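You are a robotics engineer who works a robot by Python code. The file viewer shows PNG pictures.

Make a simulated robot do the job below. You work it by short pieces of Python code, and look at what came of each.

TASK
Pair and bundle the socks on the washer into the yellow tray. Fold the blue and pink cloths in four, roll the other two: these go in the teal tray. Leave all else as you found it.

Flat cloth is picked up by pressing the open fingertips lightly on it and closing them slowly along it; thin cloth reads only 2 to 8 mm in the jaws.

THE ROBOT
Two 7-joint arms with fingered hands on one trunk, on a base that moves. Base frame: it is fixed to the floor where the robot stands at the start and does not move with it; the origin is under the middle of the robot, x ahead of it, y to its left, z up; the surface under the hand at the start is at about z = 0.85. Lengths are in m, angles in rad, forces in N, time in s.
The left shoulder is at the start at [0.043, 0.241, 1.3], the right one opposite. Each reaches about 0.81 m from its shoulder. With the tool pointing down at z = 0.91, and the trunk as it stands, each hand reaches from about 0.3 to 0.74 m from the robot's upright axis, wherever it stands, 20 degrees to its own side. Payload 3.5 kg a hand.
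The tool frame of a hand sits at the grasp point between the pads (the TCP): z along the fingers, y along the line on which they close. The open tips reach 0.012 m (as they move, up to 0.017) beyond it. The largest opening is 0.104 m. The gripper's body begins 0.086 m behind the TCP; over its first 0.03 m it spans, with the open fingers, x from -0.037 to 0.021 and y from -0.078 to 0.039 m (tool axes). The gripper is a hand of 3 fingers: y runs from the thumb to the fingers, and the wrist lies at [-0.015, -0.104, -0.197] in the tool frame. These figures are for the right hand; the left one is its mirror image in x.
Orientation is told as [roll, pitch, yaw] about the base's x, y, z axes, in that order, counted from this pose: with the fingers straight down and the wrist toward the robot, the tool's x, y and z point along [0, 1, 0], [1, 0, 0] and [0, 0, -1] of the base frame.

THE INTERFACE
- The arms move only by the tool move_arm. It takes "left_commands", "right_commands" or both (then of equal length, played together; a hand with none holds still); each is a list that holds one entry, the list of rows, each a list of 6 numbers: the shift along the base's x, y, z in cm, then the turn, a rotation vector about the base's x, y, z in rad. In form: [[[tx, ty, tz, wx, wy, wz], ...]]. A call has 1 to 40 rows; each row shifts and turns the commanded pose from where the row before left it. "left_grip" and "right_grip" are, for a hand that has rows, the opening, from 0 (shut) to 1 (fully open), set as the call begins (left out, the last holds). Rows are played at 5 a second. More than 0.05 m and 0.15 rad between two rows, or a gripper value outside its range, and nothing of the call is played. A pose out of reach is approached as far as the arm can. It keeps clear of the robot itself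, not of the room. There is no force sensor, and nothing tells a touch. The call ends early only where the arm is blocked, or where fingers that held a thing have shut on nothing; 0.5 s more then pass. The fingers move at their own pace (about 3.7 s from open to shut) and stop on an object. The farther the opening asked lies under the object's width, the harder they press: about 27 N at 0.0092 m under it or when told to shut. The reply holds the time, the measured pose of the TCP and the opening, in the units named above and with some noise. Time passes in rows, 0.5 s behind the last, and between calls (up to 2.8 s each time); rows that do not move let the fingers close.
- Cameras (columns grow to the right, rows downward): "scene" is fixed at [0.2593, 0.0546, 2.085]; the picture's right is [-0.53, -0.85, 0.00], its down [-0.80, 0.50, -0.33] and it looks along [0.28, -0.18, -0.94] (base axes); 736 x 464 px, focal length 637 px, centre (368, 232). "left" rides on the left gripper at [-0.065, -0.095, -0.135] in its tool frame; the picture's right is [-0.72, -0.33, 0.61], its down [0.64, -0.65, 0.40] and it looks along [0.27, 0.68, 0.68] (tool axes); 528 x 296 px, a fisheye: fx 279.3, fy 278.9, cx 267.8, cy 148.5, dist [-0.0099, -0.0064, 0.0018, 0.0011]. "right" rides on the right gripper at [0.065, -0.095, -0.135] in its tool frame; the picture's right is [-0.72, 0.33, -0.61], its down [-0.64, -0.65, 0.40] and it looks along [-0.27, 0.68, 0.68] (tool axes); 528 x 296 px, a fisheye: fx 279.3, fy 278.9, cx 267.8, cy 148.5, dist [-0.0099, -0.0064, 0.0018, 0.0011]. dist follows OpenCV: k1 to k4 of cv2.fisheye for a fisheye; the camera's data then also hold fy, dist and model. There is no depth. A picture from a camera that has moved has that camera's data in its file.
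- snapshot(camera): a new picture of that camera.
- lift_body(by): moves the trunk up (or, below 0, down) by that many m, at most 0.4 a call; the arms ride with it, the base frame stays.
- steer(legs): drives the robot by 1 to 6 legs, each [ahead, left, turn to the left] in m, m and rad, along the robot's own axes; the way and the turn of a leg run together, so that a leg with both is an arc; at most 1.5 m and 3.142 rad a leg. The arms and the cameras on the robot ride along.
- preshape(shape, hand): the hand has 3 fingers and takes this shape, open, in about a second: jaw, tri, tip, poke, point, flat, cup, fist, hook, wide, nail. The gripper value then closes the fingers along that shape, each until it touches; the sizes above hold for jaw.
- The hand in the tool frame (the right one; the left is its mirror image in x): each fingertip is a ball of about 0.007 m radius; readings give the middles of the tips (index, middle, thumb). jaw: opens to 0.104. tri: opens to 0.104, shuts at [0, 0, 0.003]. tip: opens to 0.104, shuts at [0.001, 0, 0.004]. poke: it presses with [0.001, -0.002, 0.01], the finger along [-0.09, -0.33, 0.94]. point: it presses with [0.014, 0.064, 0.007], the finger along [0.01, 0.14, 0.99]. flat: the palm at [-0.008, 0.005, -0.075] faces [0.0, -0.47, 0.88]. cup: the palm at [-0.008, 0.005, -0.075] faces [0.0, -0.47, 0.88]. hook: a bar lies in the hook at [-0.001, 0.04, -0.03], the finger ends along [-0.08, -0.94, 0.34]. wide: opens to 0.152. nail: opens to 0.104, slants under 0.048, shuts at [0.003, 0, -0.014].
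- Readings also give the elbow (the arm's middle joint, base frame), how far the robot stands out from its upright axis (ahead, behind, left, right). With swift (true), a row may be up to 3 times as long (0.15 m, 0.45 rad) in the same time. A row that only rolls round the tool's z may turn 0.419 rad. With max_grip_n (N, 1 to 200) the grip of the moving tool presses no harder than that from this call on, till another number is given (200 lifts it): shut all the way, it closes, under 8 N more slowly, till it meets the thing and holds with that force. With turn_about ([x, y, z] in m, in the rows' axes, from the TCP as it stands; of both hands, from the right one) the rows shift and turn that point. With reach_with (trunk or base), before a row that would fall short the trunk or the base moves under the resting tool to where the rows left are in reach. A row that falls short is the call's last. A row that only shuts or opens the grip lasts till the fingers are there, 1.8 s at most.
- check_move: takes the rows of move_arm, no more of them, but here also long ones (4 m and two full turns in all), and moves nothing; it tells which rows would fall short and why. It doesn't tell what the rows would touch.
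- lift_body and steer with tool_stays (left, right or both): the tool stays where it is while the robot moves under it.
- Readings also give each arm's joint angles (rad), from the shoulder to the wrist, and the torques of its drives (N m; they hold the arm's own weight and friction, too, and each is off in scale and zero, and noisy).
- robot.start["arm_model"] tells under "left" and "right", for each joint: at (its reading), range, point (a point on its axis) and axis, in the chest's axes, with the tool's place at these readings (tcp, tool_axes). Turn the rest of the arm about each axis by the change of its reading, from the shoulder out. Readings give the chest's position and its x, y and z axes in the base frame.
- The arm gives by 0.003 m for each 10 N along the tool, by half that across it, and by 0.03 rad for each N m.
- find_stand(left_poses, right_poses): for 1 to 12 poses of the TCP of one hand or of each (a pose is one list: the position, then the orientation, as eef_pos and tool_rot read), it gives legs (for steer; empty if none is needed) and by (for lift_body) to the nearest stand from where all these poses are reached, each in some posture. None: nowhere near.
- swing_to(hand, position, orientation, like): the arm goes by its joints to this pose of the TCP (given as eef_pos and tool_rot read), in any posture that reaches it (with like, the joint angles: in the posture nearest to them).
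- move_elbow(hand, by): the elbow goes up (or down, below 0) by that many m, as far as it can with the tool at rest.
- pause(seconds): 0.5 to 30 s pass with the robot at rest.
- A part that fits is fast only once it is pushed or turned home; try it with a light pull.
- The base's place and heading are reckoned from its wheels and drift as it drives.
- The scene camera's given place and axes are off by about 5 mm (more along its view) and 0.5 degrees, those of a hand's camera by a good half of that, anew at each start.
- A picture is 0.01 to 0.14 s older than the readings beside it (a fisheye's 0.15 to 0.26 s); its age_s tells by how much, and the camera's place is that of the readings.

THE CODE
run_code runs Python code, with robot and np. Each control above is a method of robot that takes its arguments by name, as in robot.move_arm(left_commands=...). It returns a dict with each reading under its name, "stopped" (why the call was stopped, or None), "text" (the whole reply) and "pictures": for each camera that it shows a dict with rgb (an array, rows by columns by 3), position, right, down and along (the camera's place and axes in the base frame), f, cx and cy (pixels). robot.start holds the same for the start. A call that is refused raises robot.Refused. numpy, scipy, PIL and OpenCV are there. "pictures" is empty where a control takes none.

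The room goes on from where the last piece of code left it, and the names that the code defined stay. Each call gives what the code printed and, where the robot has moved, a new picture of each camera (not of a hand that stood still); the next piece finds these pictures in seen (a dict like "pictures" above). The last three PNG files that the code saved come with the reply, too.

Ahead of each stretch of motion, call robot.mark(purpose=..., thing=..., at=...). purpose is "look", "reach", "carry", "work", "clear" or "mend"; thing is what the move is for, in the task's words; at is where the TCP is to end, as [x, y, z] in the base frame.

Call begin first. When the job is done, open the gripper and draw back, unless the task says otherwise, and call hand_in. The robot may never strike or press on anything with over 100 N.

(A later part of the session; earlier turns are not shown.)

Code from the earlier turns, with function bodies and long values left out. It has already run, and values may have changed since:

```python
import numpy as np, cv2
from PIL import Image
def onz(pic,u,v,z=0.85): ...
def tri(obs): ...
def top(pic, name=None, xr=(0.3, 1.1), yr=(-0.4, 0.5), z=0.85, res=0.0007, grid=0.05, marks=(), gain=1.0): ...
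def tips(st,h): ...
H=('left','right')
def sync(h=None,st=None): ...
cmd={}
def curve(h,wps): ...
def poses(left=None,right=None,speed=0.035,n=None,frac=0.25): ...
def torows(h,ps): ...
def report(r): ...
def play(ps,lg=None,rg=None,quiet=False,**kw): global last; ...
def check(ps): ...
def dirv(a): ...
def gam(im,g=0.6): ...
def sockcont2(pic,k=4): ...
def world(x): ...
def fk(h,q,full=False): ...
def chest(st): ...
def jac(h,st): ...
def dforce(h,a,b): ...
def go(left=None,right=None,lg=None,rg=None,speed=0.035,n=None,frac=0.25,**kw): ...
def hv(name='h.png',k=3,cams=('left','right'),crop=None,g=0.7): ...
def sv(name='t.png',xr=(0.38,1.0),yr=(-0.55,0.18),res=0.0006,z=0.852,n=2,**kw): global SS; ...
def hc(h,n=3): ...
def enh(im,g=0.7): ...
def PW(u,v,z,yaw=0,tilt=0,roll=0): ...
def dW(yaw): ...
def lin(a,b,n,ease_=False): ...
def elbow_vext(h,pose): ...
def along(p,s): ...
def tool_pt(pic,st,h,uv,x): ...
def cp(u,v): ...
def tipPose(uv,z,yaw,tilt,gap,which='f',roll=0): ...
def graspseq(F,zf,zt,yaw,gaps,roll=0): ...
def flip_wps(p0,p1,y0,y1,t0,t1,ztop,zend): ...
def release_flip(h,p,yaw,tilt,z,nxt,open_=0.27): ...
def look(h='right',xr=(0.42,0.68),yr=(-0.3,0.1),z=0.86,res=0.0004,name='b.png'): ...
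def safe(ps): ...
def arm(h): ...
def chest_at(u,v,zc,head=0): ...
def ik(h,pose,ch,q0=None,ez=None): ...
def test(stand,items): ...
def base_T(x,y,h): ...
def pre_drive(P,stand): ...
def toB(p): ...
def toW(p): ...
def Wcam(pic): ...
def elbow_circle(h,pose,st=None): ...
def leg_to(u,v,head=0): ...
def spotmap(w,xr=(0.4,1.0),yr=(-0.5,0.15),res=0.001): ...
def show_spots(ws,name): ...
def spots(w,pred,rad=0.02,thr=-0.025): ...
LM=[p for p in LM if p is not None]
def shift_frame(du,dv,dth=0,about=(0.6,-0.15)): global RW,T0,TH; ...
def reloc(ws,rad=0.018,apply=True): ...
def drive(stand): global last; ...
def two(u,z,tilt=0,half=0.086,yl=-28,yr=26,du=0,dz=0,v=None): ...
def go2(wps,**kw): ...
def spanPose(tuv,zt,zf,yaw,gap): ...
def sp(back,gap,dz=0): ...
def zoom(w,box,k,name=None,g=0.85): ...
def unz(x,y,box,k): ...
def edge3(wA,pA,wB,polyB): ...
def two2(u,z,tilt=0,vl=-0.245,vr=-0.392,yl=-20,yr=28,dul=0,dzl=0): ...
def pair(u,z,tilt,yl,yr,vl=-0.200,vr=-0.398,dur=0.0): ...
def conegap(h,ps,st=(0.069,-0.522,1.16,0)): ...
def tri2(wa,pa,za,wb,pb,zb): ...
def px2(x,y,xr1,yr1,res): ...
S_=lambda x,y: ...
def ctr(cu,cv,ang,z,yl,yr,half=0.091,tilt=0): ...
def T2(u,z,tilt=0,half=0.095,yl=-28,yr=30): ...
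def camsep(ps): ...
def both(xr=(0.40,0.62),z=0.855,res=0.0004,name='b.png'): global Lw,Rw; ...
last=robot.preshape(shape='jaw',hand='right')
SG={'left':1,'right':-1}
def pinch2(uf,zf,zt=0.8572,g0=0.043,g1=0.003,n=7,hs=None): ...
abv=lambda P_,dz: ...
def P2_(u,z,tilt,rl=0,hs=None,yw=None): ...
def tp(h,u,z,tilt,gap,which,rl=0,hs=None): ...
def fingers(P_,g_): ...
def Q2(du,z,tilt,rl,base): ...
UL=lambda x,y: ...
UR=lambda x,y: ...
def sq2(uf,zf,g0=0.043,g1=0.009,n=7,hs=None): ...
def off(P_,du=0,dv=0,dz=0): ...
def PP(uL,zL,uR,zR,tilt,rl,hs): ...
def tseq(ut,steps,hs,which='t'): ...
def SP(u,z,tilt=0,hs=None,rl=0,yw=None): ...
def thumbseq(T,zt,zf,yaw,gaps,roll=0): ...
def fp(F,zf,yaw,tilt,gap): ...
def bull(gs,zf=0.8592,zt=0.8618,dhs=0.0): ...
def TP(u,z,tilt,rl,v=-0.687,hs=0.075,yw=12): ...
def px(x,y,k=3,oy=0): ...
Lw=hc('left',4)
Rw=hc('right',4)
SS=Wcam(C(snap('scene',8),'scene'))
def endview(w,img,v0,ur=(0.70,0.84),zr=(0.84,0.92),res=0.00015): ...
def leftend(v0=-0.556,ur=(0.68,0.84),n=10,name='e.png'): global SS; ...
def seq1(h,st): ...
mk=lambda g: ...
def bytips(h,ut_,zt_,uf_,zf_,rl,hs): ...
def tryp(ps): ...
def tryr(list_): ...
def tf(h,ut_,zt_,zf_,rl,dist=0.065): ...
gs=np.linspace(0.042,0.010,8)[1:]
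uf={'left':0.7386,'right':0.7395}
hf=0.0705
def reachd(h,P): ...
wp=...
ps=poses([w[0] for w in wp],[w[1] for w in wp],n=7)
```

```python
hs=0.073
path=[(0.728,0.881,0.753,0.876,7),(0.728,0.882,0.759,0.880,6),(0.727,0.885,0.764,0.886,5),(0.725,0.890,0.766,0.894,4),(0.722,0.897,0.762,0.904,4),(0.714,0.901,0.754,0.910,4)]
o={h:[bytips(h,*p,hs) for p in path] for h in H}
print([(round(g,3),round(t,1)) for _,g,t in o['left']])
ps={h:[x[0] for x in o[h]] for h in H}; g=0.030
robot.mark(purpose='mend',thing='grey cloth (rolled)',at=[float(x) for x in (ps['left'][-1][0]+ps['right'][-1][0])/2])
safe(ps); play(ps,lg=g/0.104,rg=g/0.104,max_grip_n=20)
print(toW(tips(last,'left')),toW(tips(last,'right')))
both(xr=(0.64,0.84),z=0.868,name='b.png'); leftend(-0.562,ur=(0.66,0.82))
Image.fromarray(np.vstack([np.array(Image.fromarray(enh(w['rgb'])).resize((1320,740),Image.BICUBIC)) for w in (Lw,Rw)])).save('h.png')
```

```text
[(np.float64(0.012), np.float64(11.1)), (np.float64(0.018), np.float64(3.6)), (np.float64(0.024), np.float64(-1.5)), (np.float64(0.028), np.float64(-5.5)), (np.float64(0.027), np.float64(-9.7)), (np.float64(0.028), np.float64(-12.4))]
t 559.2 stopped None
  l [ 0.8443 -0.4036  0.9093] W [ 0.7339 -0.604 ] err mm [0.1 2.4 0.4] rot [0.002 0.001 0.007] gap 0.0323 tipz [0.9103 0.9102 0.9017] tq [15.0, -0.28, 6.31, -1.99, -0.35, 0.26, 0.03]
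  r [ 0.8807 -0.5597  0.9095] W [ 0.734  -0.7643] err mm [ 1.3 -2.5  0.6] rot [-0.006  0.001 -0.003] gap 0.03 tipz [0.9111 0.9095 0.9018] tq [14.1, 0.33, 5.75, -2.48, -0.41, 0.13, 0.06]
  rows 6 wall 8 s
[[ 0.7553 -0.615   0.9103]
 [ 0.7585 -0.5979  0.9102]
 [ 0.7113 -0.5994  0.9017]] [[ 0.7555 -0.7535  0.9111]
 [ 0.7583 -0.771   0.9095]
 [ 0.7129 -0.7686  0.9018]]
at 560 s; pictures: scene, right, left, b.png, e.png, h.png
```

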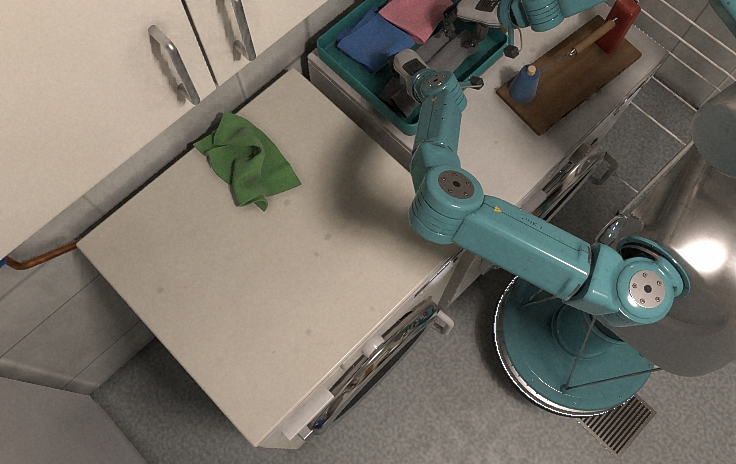

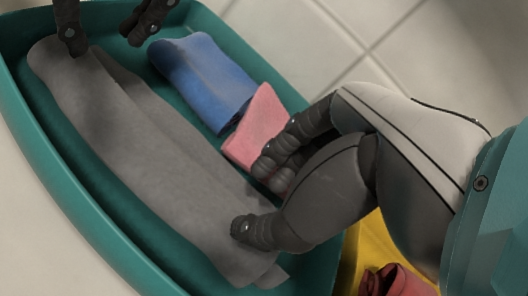

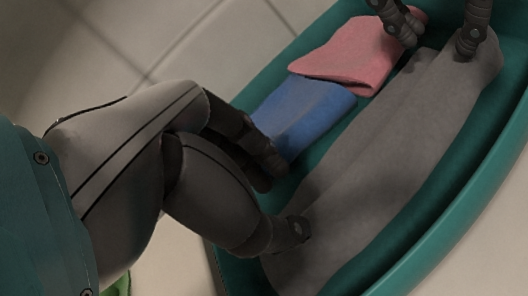

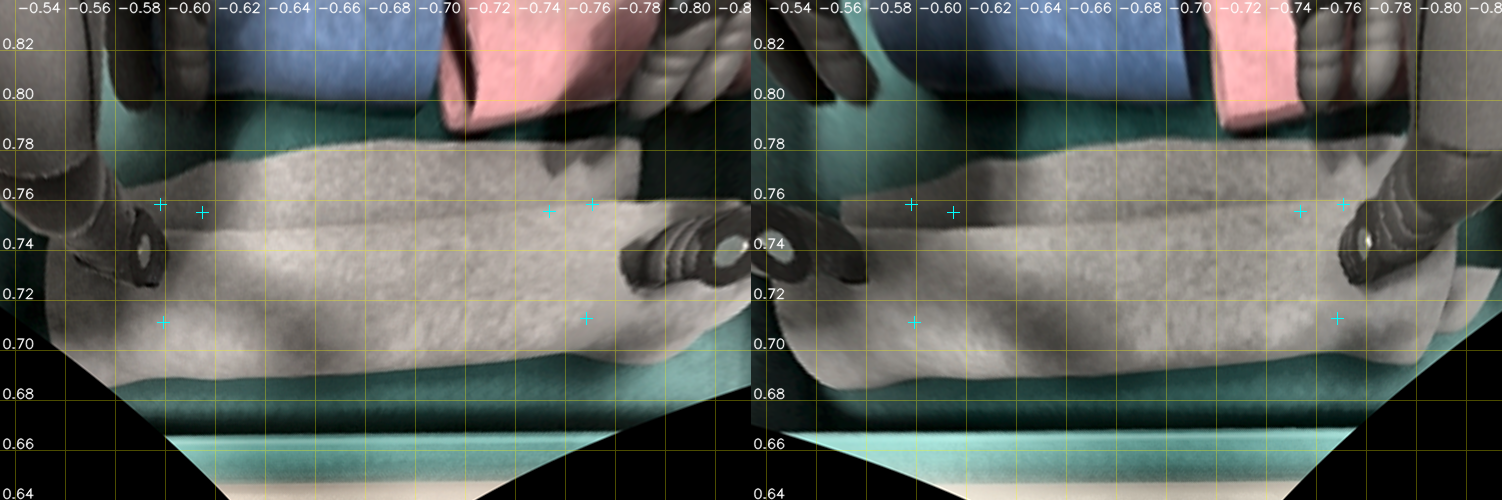

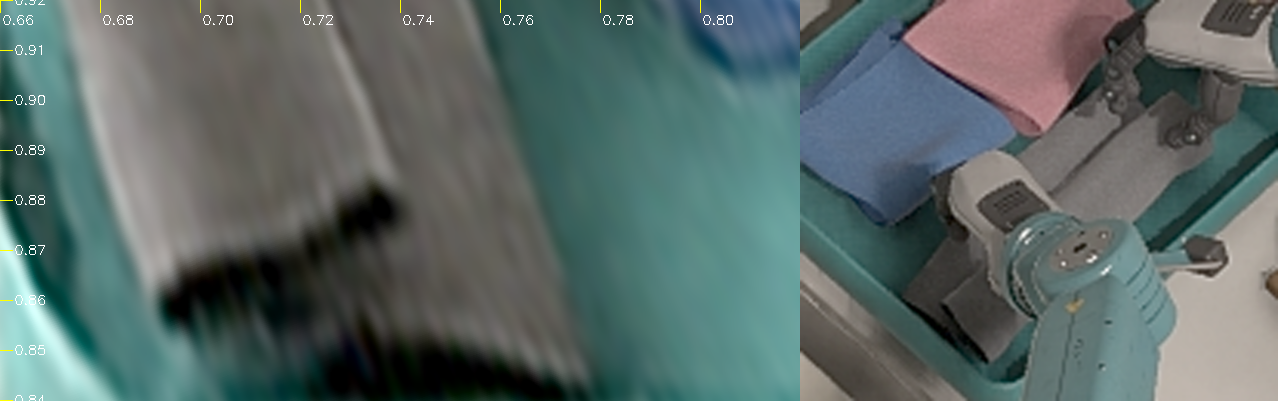

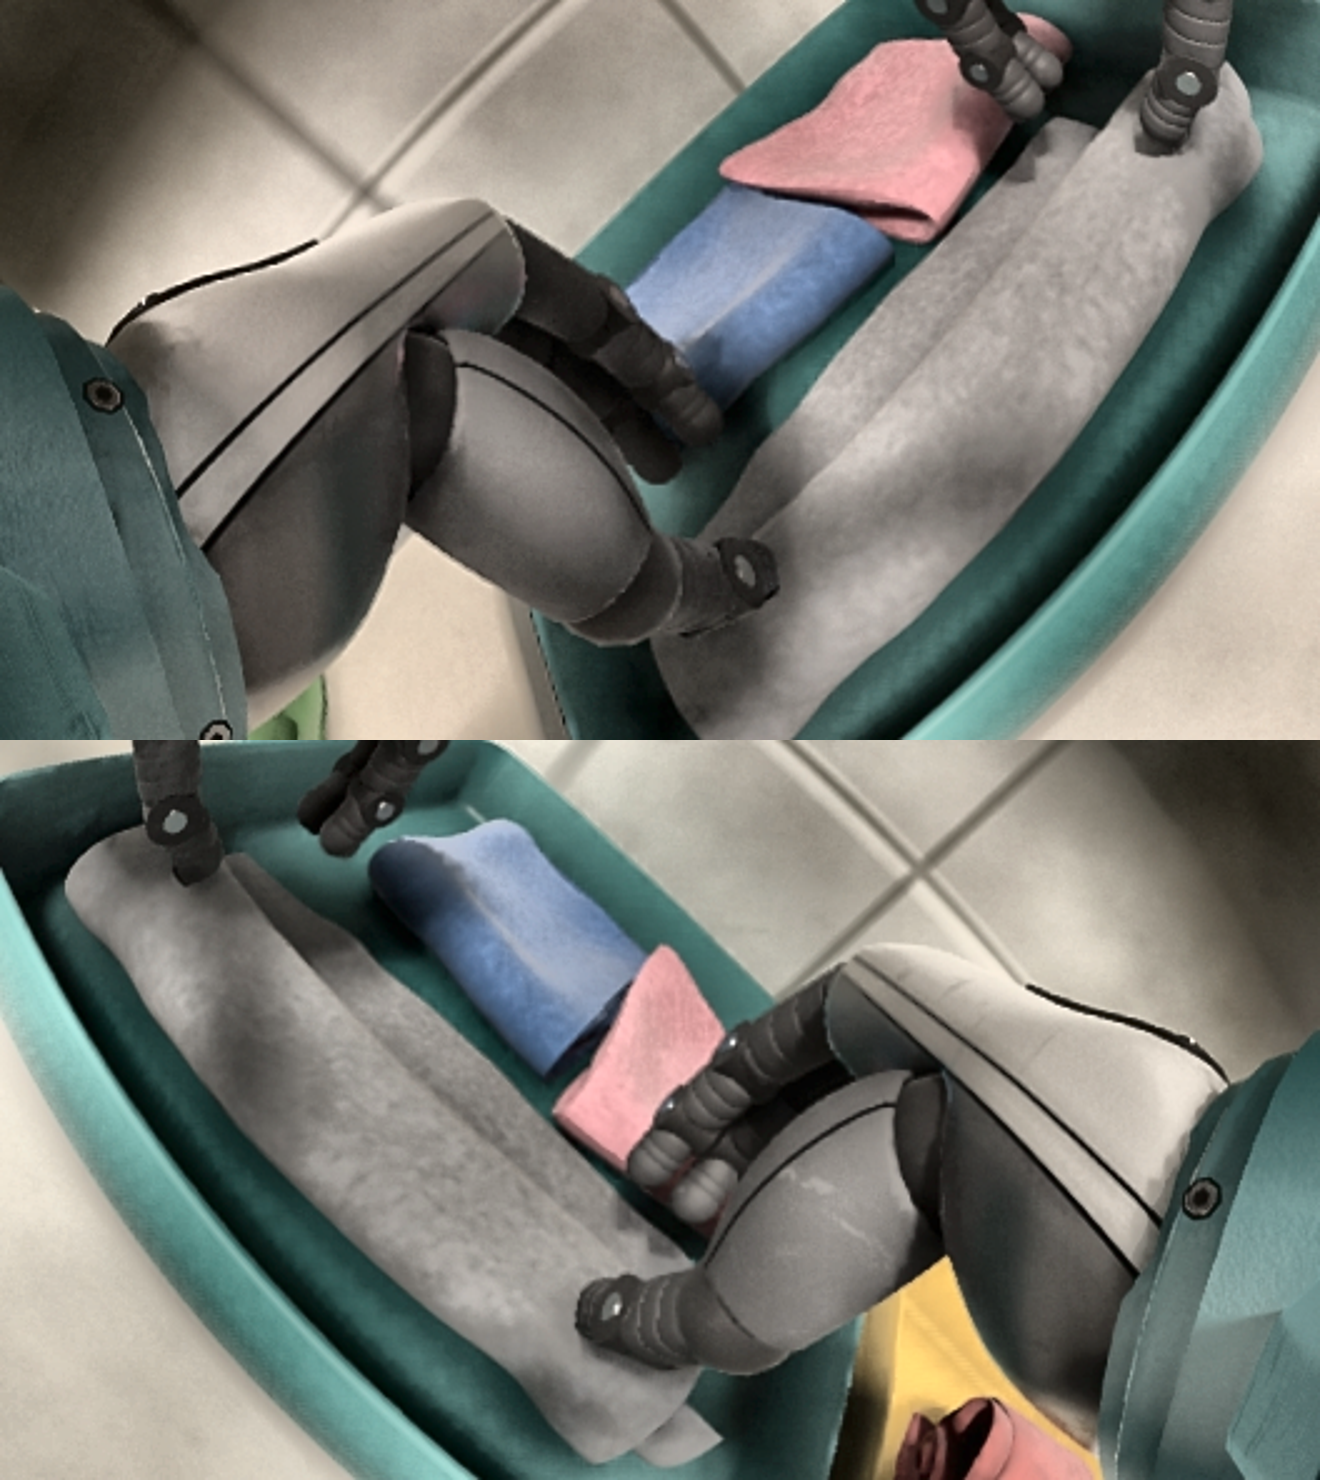

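```python
hs=0.079
ut={'left':0.7045,'right':0.7115}
steps=[(0.004,0.895,-11,0.031,4),(0.001,0.885,-10,0.031,4),(0.0,0.875,-9,0.031,4),(0.0,0.869,-9,0.031,4)]
ps=tseq(ut,steps,hs)
robot.mark(purpose='mend',thing='grey cloth (rolled)',at=[float(x) for x in (ps['left'][-1][0]+ps['right'][-1][0])/2])
safe(ps); play(ps)
print(toW(tips(last,'left')),toW(tips(last,'right')))
both(xr=(0.64,0.84),z=0.868,name='b.png'); leftend(-0.562,ur=(0.66,0.82))
```

```text
t 560.9 stopped None
  l [ 0.837  -0.4082  0.8782] W [ 0.7258 -0.6069] err mm [-0.5  2.3  2.2] rot [0.004 0.003 0.007] gap 0.0325 tipz [0.8778 0.8777 0.8719] tq [14.3, -0.35, 4.92, -1.67, -0.18, 0.03, -0.02]
  r [ 0.8797 -0.5567  0.8783] W [ 0.7337 -0.7612] err mm [ 1.5 -2.2  2.3] rot [-0.009 -0.002 -0.002] gap 0.03 tipz [0.8785 0.877  0.8726] tq [12.49, -0.12, 4.19, -1.41, -0.07, 0.02, 0.02]
  rows 4 wall 6 s
[[ 0.7472 -0.6178  0.8778]
 [ 0.7504 -0.6007  0.8777]
 [ 0.7038 -0.6026  0.8719]] [[ 0.7553 -0.7503  0.8785]
 [ 0.758  -0.7678  0.877 ]
 [ 0.7126 -0.7657  0.8726]]
at 561 s; pictures: scene, right, left, b.png, e.png
```

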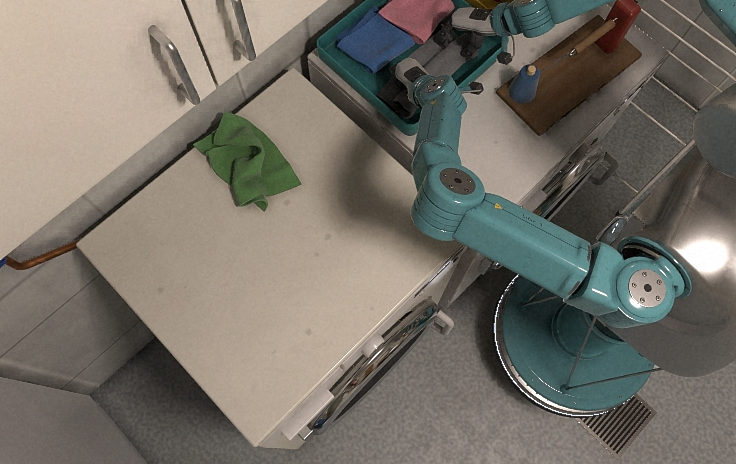

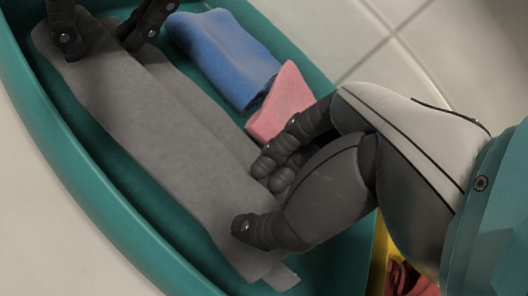

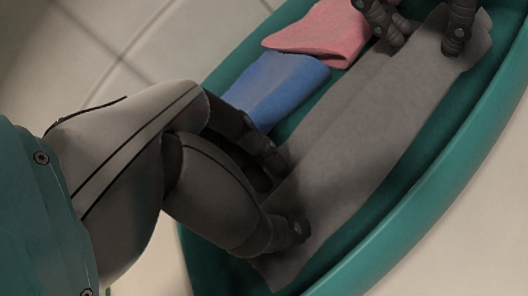

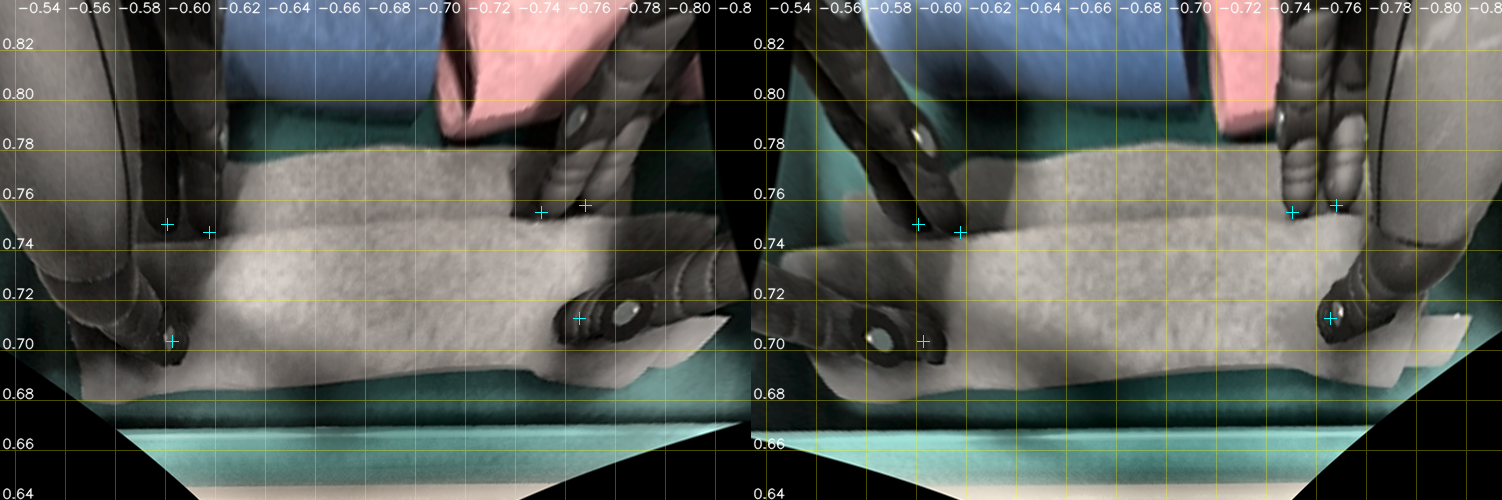

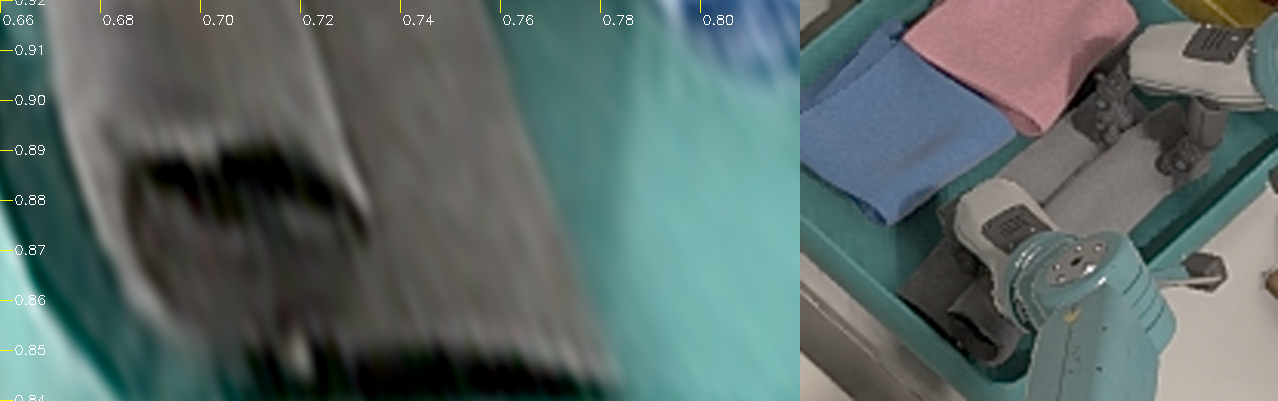

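```python
hs=0.079
def sq(h,L): return [tp(h,u,z,t,g,'t',r,hs=hs) for u,z,t,g,r in L]
pl=[(0.710,0.870,-9,0.031,4),(0.716,0.870,-9,0.031,4),(0.718,0.874,-9,0.031,4),(0.717,0.886,-7,0.031,4),(0.714,0.897,-5,0.031,4)]
pr=[(0.713,0.870,-9,0.031,4),(0.716,0.870,-9,0.031,4),(0.717,0.874,-9,0.031,4),(0.717,0.886,-7,0.031,4),(0.714,0.897,-5,0.031,4)]
ps={'left':sq('left',pl),'right':sq('right',pr)}
robot.mark(purpose='mend',thing='grey cloth (rolled)',at=[float(x) for x in (ps['left'][-1][0]+ps['right'][-1][0])/2])
safe(ps); play(ps,quiet=True)
G=0.073
L=[(0.709,0.900,-4,0.037,4),(0.703,0.901,-3,0.043,4),(0.697,0.901,-2,0.049,4),(0.692,0.901,-1,0.055,4),(0.687,0.900,0,0.061,4),(0.683,0.898,0,0.067,4),(0.681,0.896,0,G,4)]
ps={h:sq(h,L) for h in H}; safe(ps); play(ps,lg=G/0.104,rg=G/0.104)
print(toW(tips(last,'left')),toW(tips(last,'right')))
both(xr=(0.64,0.84),z=0.868,name='b.png'); leftend(-0.562,ur=(0.66,0.82))
```

```text
t 564.9 stopped None
  l [ 0.8361 -0.4127  0.8994] W [ 0.7239 -0.611 ] err mm [-0.4  2.8 -0.1] rot [0.005 0.005 0.007] gap 0.0701 tipz [0.896  0.8951 0.8973] tq [16.49, 0.32, 5.73, -2.33, -0.28, 0.36, 0.03]
  r [ 0.8695 -0.5542  0.8992] W [ 0.7243 -0.7564] err mm [ 1.2 -2.  -0.3] rot [-0.005 -0.    -0.   ] gap 0.075 tipz [0.8955 0.8942 0.8962] tq [15.44, 0.8, 5.08, -2.72, -0.2, 0.26, 0.02]
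  rows 7 wall 2 s
[[ 0.7654 -0.6259  0.896 ]
 [ 0.7685 -0.6091  0.8951]
 [ 0.681  -0.6027  0.8973]] [[ 0.7659 -0.7407  0.8955]
 [ 0.7689 -0.7577  0.8942]
 [ 0.6811 -0.7652  0.8962]]
at 565 s; pictures: scene, right, left, b.png, e.png
```

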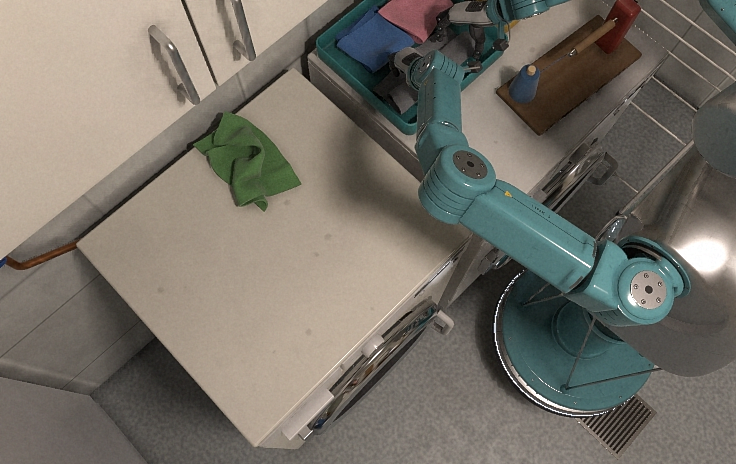

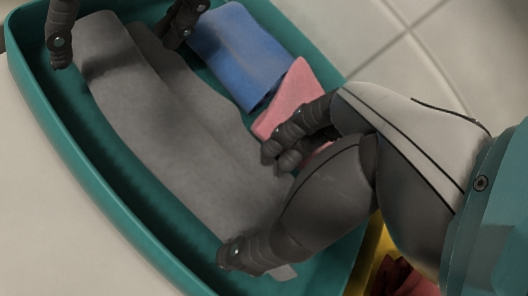

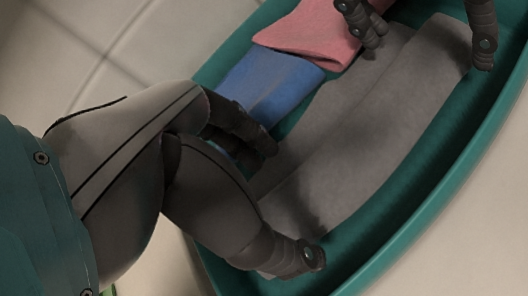

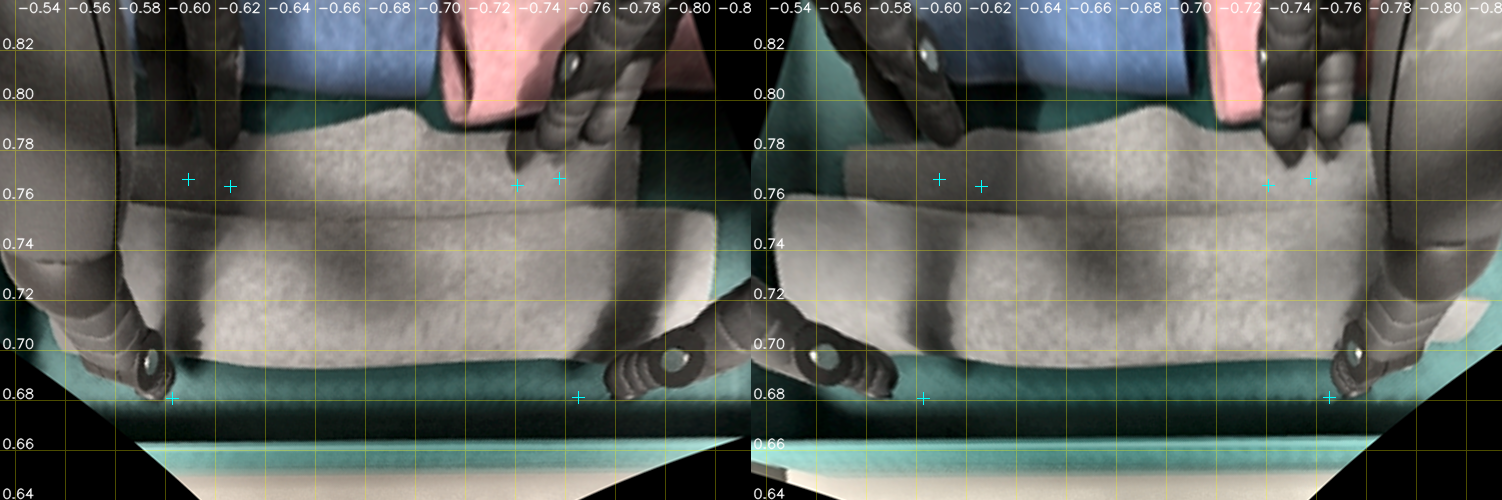

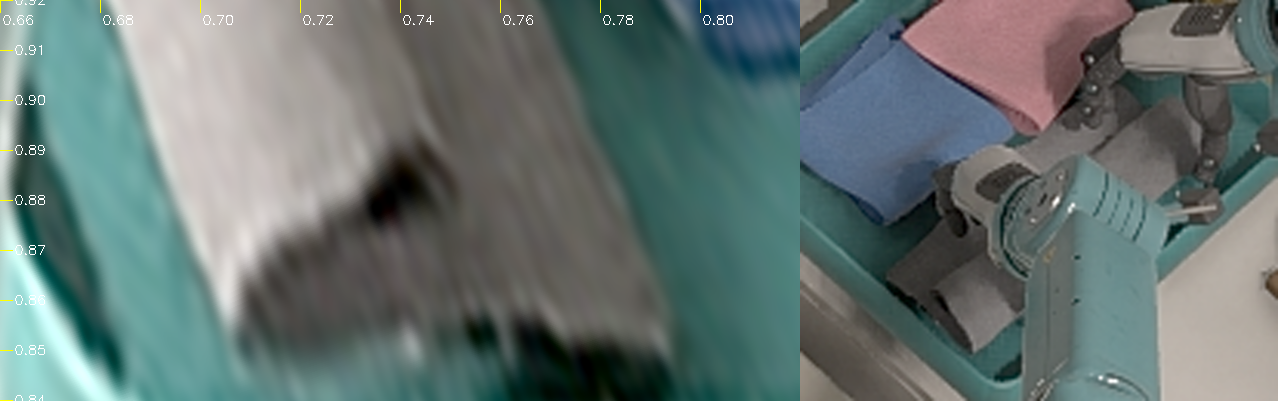

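```python
L=[(0.681,0.888,-0.5,G,4),(0.681,0.876,-1.5,G,4),(0.681,0.867,-2.5,G,4),(0.681,0.8637,-3,G,4)]
ps={h:sq(h,L) for h in H}; safe(ps); play(ps,quiet=True)
print(toW(tips(last,'left')),toW(tips(last,'right')))
gs=np.linspace(G,0.030,9)[1:]
L=[(0.681+(G-g_)*0.55,0.8637,-np.degrees(np.arcsin(0.0045/(g_+0.014))),g_,4) for g_ in gs]
ps={h:sq(h,L) for h in H}; safe(ps); play(ps,lg=0.030/0.104,rg=0.030/0.104)
print(toW(tips(last,'left')),toW(tips(last,'right')))
both(xr=(0.64,0.84),z=0.872,name='b.png'); leftend(-0.562,ur=(0.66,0.82))
Image.fromarray(np.vstack([np.array(Image.fromarray(enh(w['rgb'])).resize((1320,740),Image.BICUBIC)) for w in (Lw,Rw)])).save('h.png')
```

```text
[[ 0.7658 -0.6254  0.8694]
 [ 0.7689 -0.6086  0.8684]
 [ 0.6814 -0.6022  0.8664]] [[ 0.7659 -0.7407  0.8679]
 [ 0.769  -0.7577  0.8665]
 [ 0.6812 -0.7651  0.8639]]
t 568.3 stopped None
  l [ 0.8375 -0.4079  0.8705] W [ 0.7263 -0.6067] err mm [-0.   2.6  1.1] rot [0.002 0.002 0.007] gap 0.0182 tipz [0.8685 0.8676 0.8666] tq [15.12, 0.46, 6.4, -1.6, -0.44, 0.32, 0.08]
  r [ 0.8729 -0.5585  0.8695] W [ 0.7267 -0.7614] err mm [ 1.5 -2.4  0.1] rot [-0.008  0.001 -0.001] gap 0.0157 tipz [0.8672 0.8662 0.8644] tq [14.91, -0.38, 5.23, -2.13, -0.22, 0.14, 0.02]
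  rows 8 wall 9 s
[[ 0.7393 -0.6152  0.8685]
 [ 0.7439 -0.5991  0.8676]
 [ 0.7099 -0.6036  0.8666]] [[ 0.7364 -0.7533  0.8672]
 [ 0.7408 -0.7697  0.8662]
 [ 0.7107 -0.7641  0.8644]]
at 568 s; pictures: scene, right, left, b.png, e.png, h.png
```

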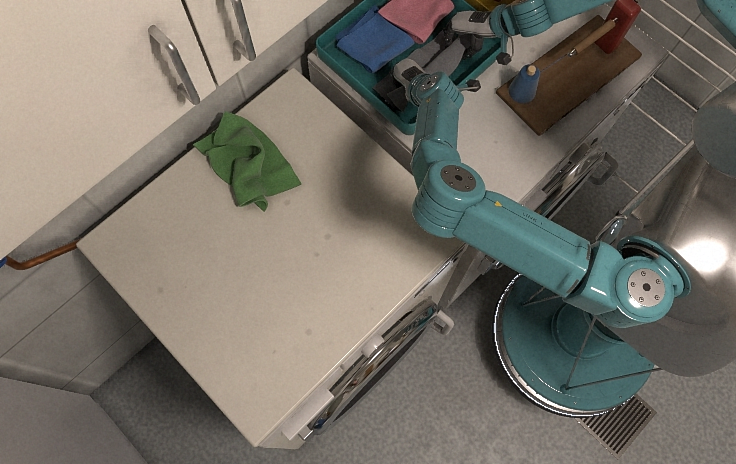

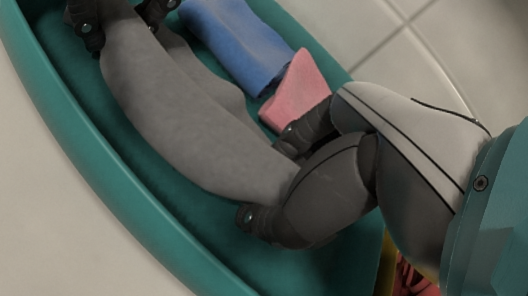

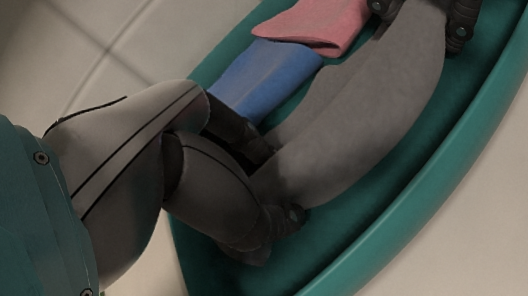

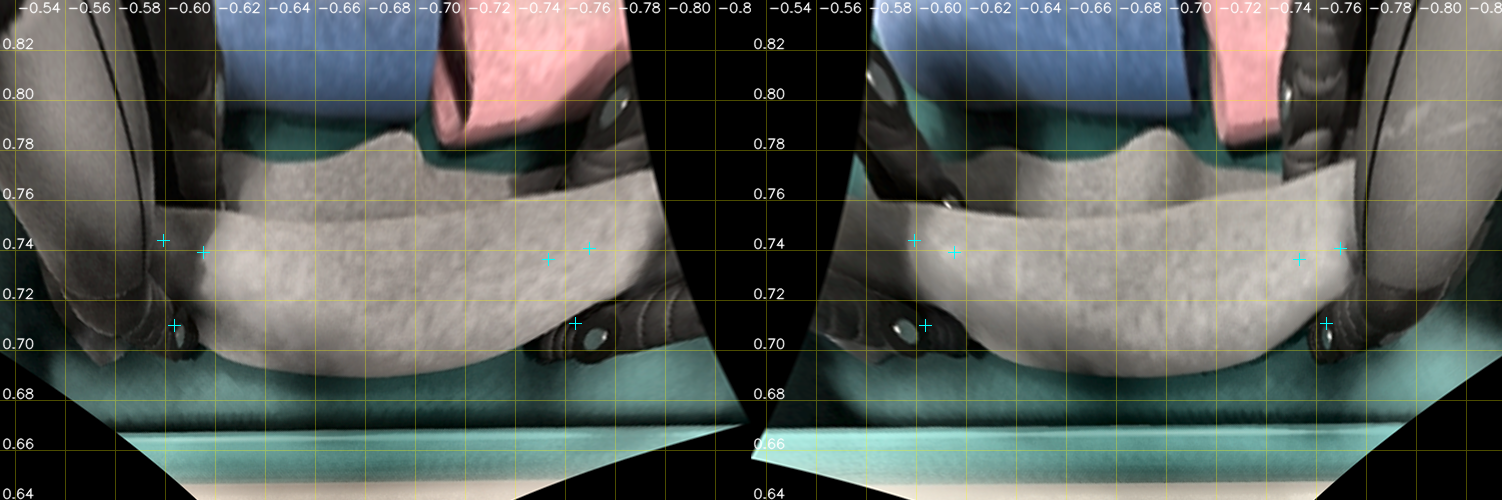

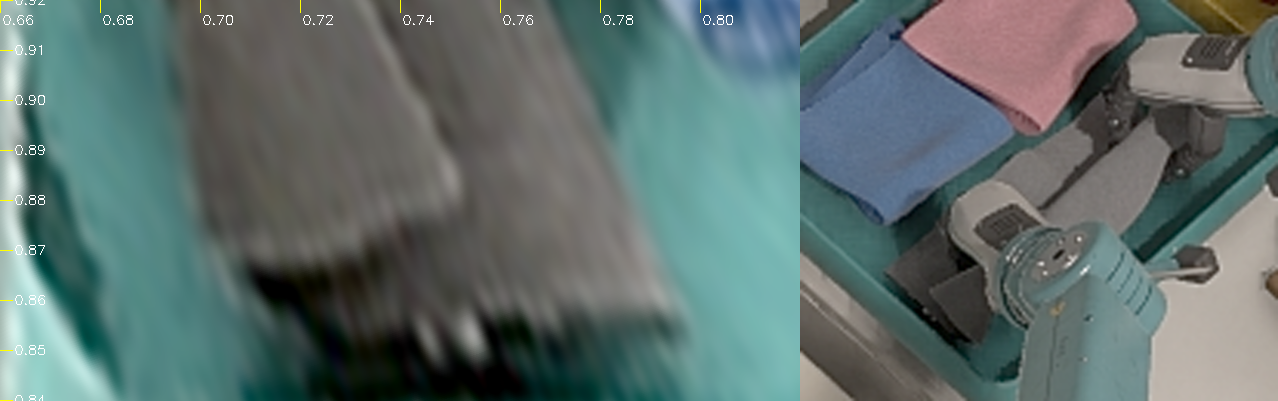

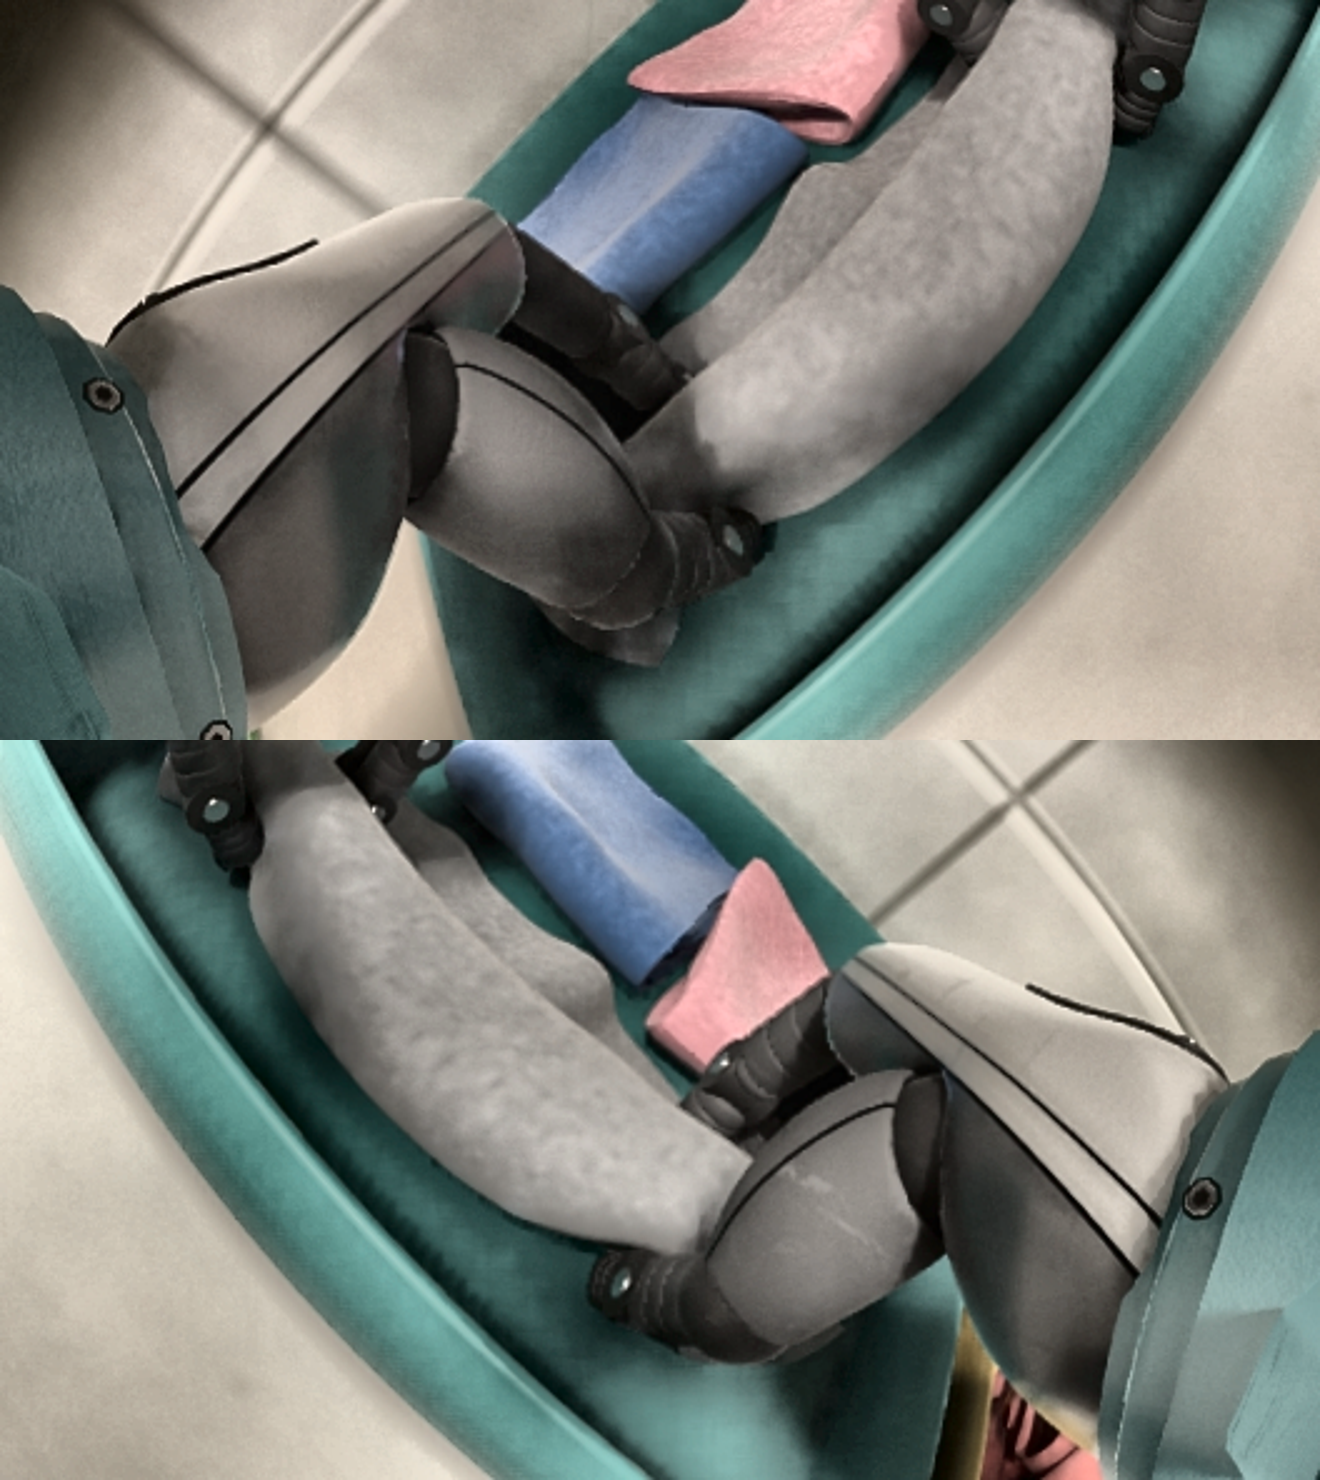

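```python
sync()
P0=PP(0.726,0.872,0.726,0.872,-5,4,0.077)
ps={h:lin(cmd[h],P,3) for h,P in zip(H,P0)}
stw=(0.065,-0.332,1.16,0)
Phi=TP(0.70,1.02,0,6,v=-0.320,hs=0.077)
robot.mark(purpose='mend',thing='grey cloth (to be rolled again)',at=[float(x) for x in (Phi[0][0]+Phi[1][0])/2])
safe(ps); play(ps,lg=0,rg=0,max_grip_n=8,quiet=True)
print(last['left_fingertips'],last['right_fingertips'])
pre=[pre_drive(P,stw) for P in Phi]; print([toW(p[0]) for p in pre])
w1=PP(0.728,0.905,0.728,0.905,-2,5,0.077); w2=PP(0.725,0.975,0.725,0.975,0,6,0.077)
ps=poses([w1[0],w2[0],pre[0]],[w1[1],w2[1],pre[1]],n=8); safe(ps); play(ps)
print(last['left_fingertips'],last['right_fingertips'])
```

```text
[[-0.006, 0.0111, 0.0029], [0.0116, 0.0118, 0.0029], [-0.0015, -0.0119, 0.002]] [[0.0059, 0.0078, 0.0038], [-0.0113, 0.0086, 0.0034], [0.0002, -0.0131, 0.002]]
[array([ 0.7037, -0.612 ,  1.02  ]), array([ 0.7039, -0.766 ,  1.02  ])]
t 571.6 stopped None
  l [ 0.8166 -0.4174  1.0202] W [ 0.7038 -0.6112] err mm [-0.1  0.8  0.2] rot [0.002 0.004 0.   ] gap 0.0105 tipz [1.0177 1.0164 1.0184] tq [14.75, -0.29, 6.32, -3.12, -0.28, 0.45, -0.01]
  r [ 0.8514 -0.5682  1.0205] W [ 0.7035 -0.766 ] err mm [-0.4 -0.1  0.5] rot [-0.001 -0.003 -0.004] gap 0.0088 tipz [1.0178 1.0163 1.0185] tq [13.84, 0.59, 5.37, -3.09, -0.29, 0.28, 0.0]
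  rows 8 wall 10 s
[[-0.005, 0.0098, 0.003], [0.0112, 0.0114, 0.0026], [-0.0015, -0.0119, 0.002]] [[0.0042, 0.0081, 0.0032], [-0.0112, 0.0069, 0.0031], [0.0002, -0.0131, 0.002]]
at 572 s; pictures: scene, right, left
```

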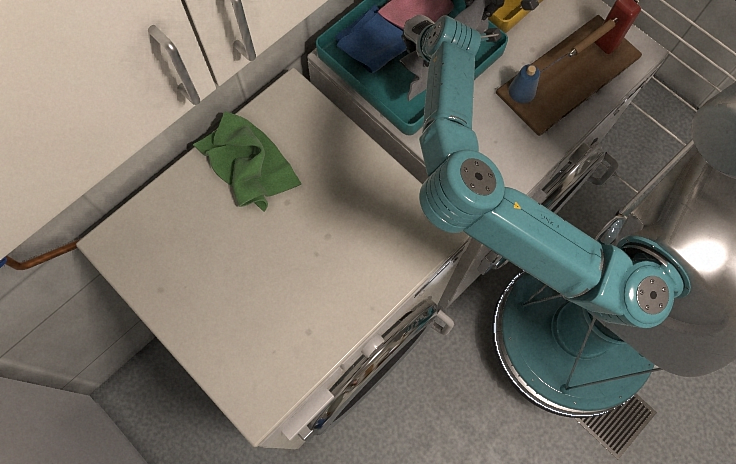

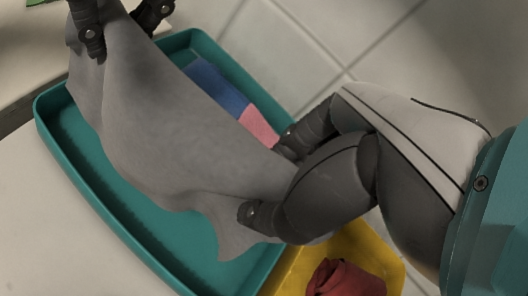

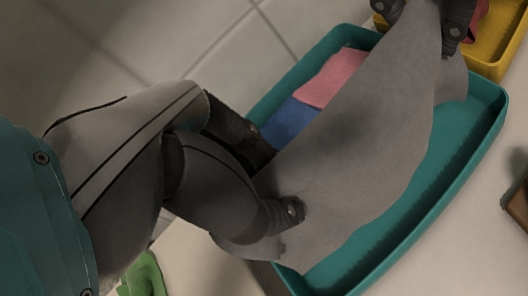

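```python
Lw=hc('left',2);Rw=hc('right',2)
a=tri([(Lw,*px(466,100,1)),(Rw,*px(220,260,1))]); b_=tri([(Lw,*px(302,275,1)),(Rw,*px(66,86,1))]); print(a,b_)
if min(a[0][2],b_[0][2])>0.905:
    drive(stw)
    vc=-0.320
    Lw=hc('left',3);Rw=hc('right',3); reloc([Lw,Rw],apply=False)
    sv('t.png',xr=(0.38,1.0),yr=(-0.90,0.15),res=0.0008,grid=0.05)
```

```text
(array([ 0.6912, -0.7963,  0.9188]), [0.0017, 0.0017]) (array([ 0.692 , -0.5614,  0.9189]), [0.0004, 0.0004])
t 576.5 stopped None
  l [ 0.7336 -0.063   1.0196] W [ 0.7033 -0.2472] err mm [0. 0. 0.] rot [0. 0. 0.] gap 0.0111 tipz [1.0171 1.0158 1.0178] tq [15.31, 0.14, 6.27, -2.78, -0.3, 0.42, 0.02]
  r [ 0.7681 -0.2136  1.0201] W [ 0.7028 -0.4017] err mm [0. 0. 0.] rot [0. 0. 0.] gap 0.0088 tipz [1.0173 1.0159 1.0181] tq [14.11, 0.36, 5.5, -3.01, -0.27, 0.26, 0.02]
base [ 0.0693 -0.3328 -0.    ] -0.27151543260429045 elbows [0.4168 0.0064 1.259 ] [ 0.4204 -0.6618  1.258 ] [[-0.005, 0.0098, 0.003], [0.0112, 0.0114, 0.0026], [-0.0015, -0.0119, 0.002]] [[0.0042, 0.0081, 0.0032], [-0.0112, 0.0069, 0.0031], [0.0002, -0.0131, 0.002]]
[[  0.727  -0.244  -9.295  10.969]
 [  0.613  -0.254   1.61   -9.439]
 [  0.727  -0.244 -13.885 -13.727]]
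shift mm [-13.8852 -13.7265] turn 0.0
at 577 s; pictures: scene, right, left, t.png
```

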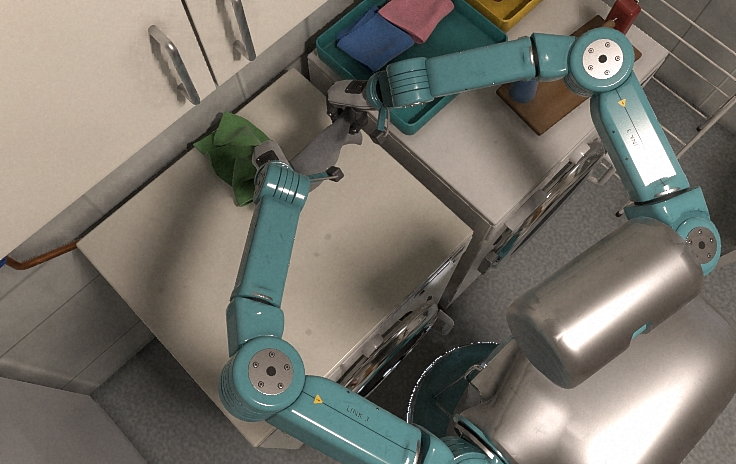

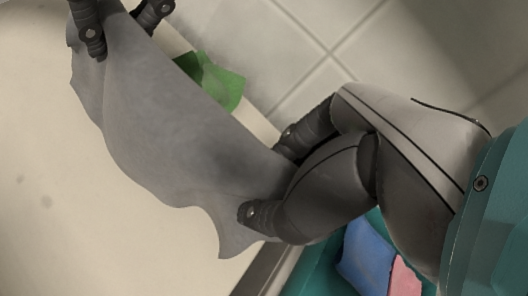

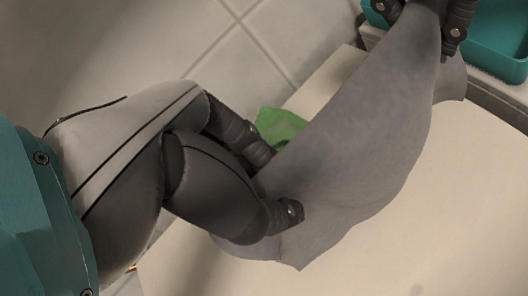

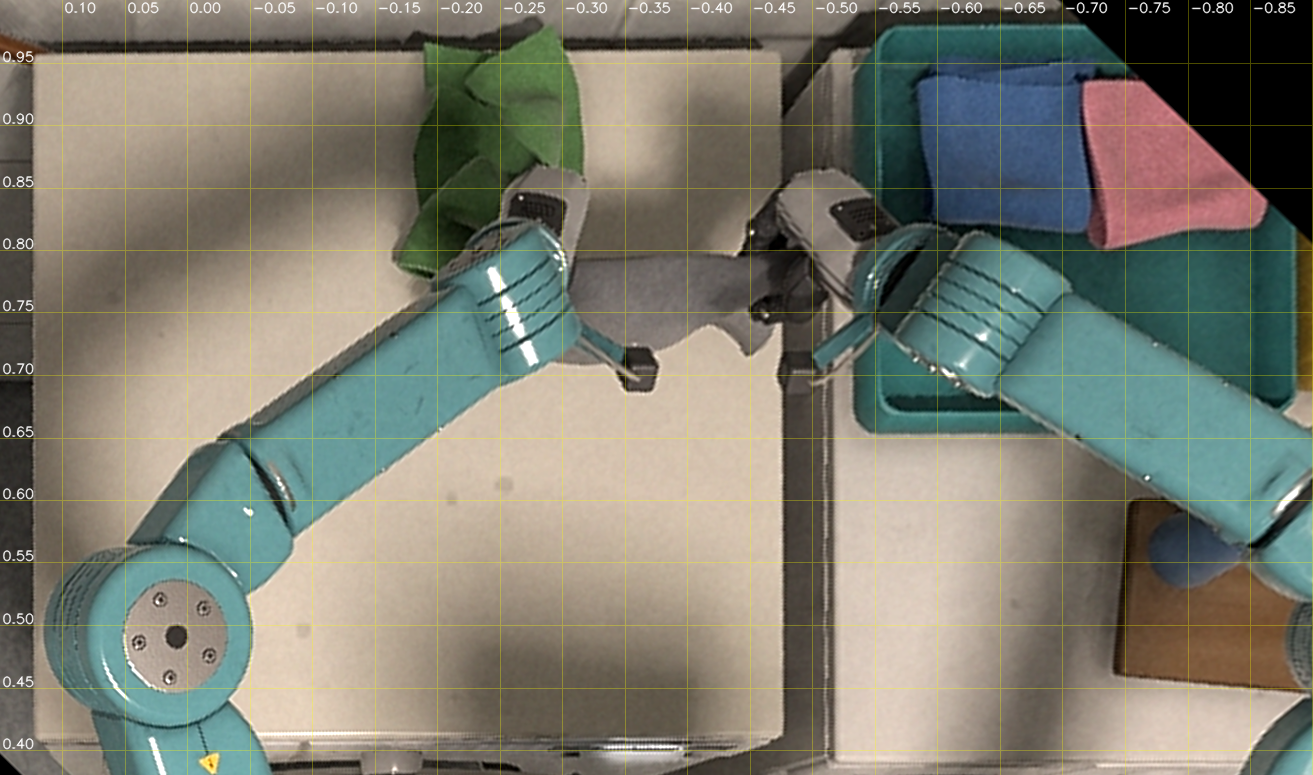

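```python
print(LM)
ims=[]
for w in (SS,Lw,Rw):
    e_=dict(w); e_['rgb']=enh(w['rgb']); ims.append(top(e_,None,xr=(0.52,0.72),yr=(-0.52,-0.16),z=0.85,res=0.0006,grid=0.02))
Image.fromarray(np.hstack(ims)).save('b.png')
print(onz(Rw,47,202,0.85),onz(Rw,20,178,0.85),onz(Lw,418,290,0.85))
```

```text
[array([ 0.4966, -0.0925]), array([ 0.613 , -0.2536]), array([ 0.6015, -0.2111]), array([ 0.7266, -0.2444]), array([0.7336, 0.0213]), array([ 0.4436, -0.2139]), array([ 0.5147, -0.0185])]
[ 0.6145 -0.2653  0.85  ] [ 0.6031 -0.2223  0.85  ] [ 0.6115 -0.2634  0.85  ]
at 577 s; pictures: b.png
```

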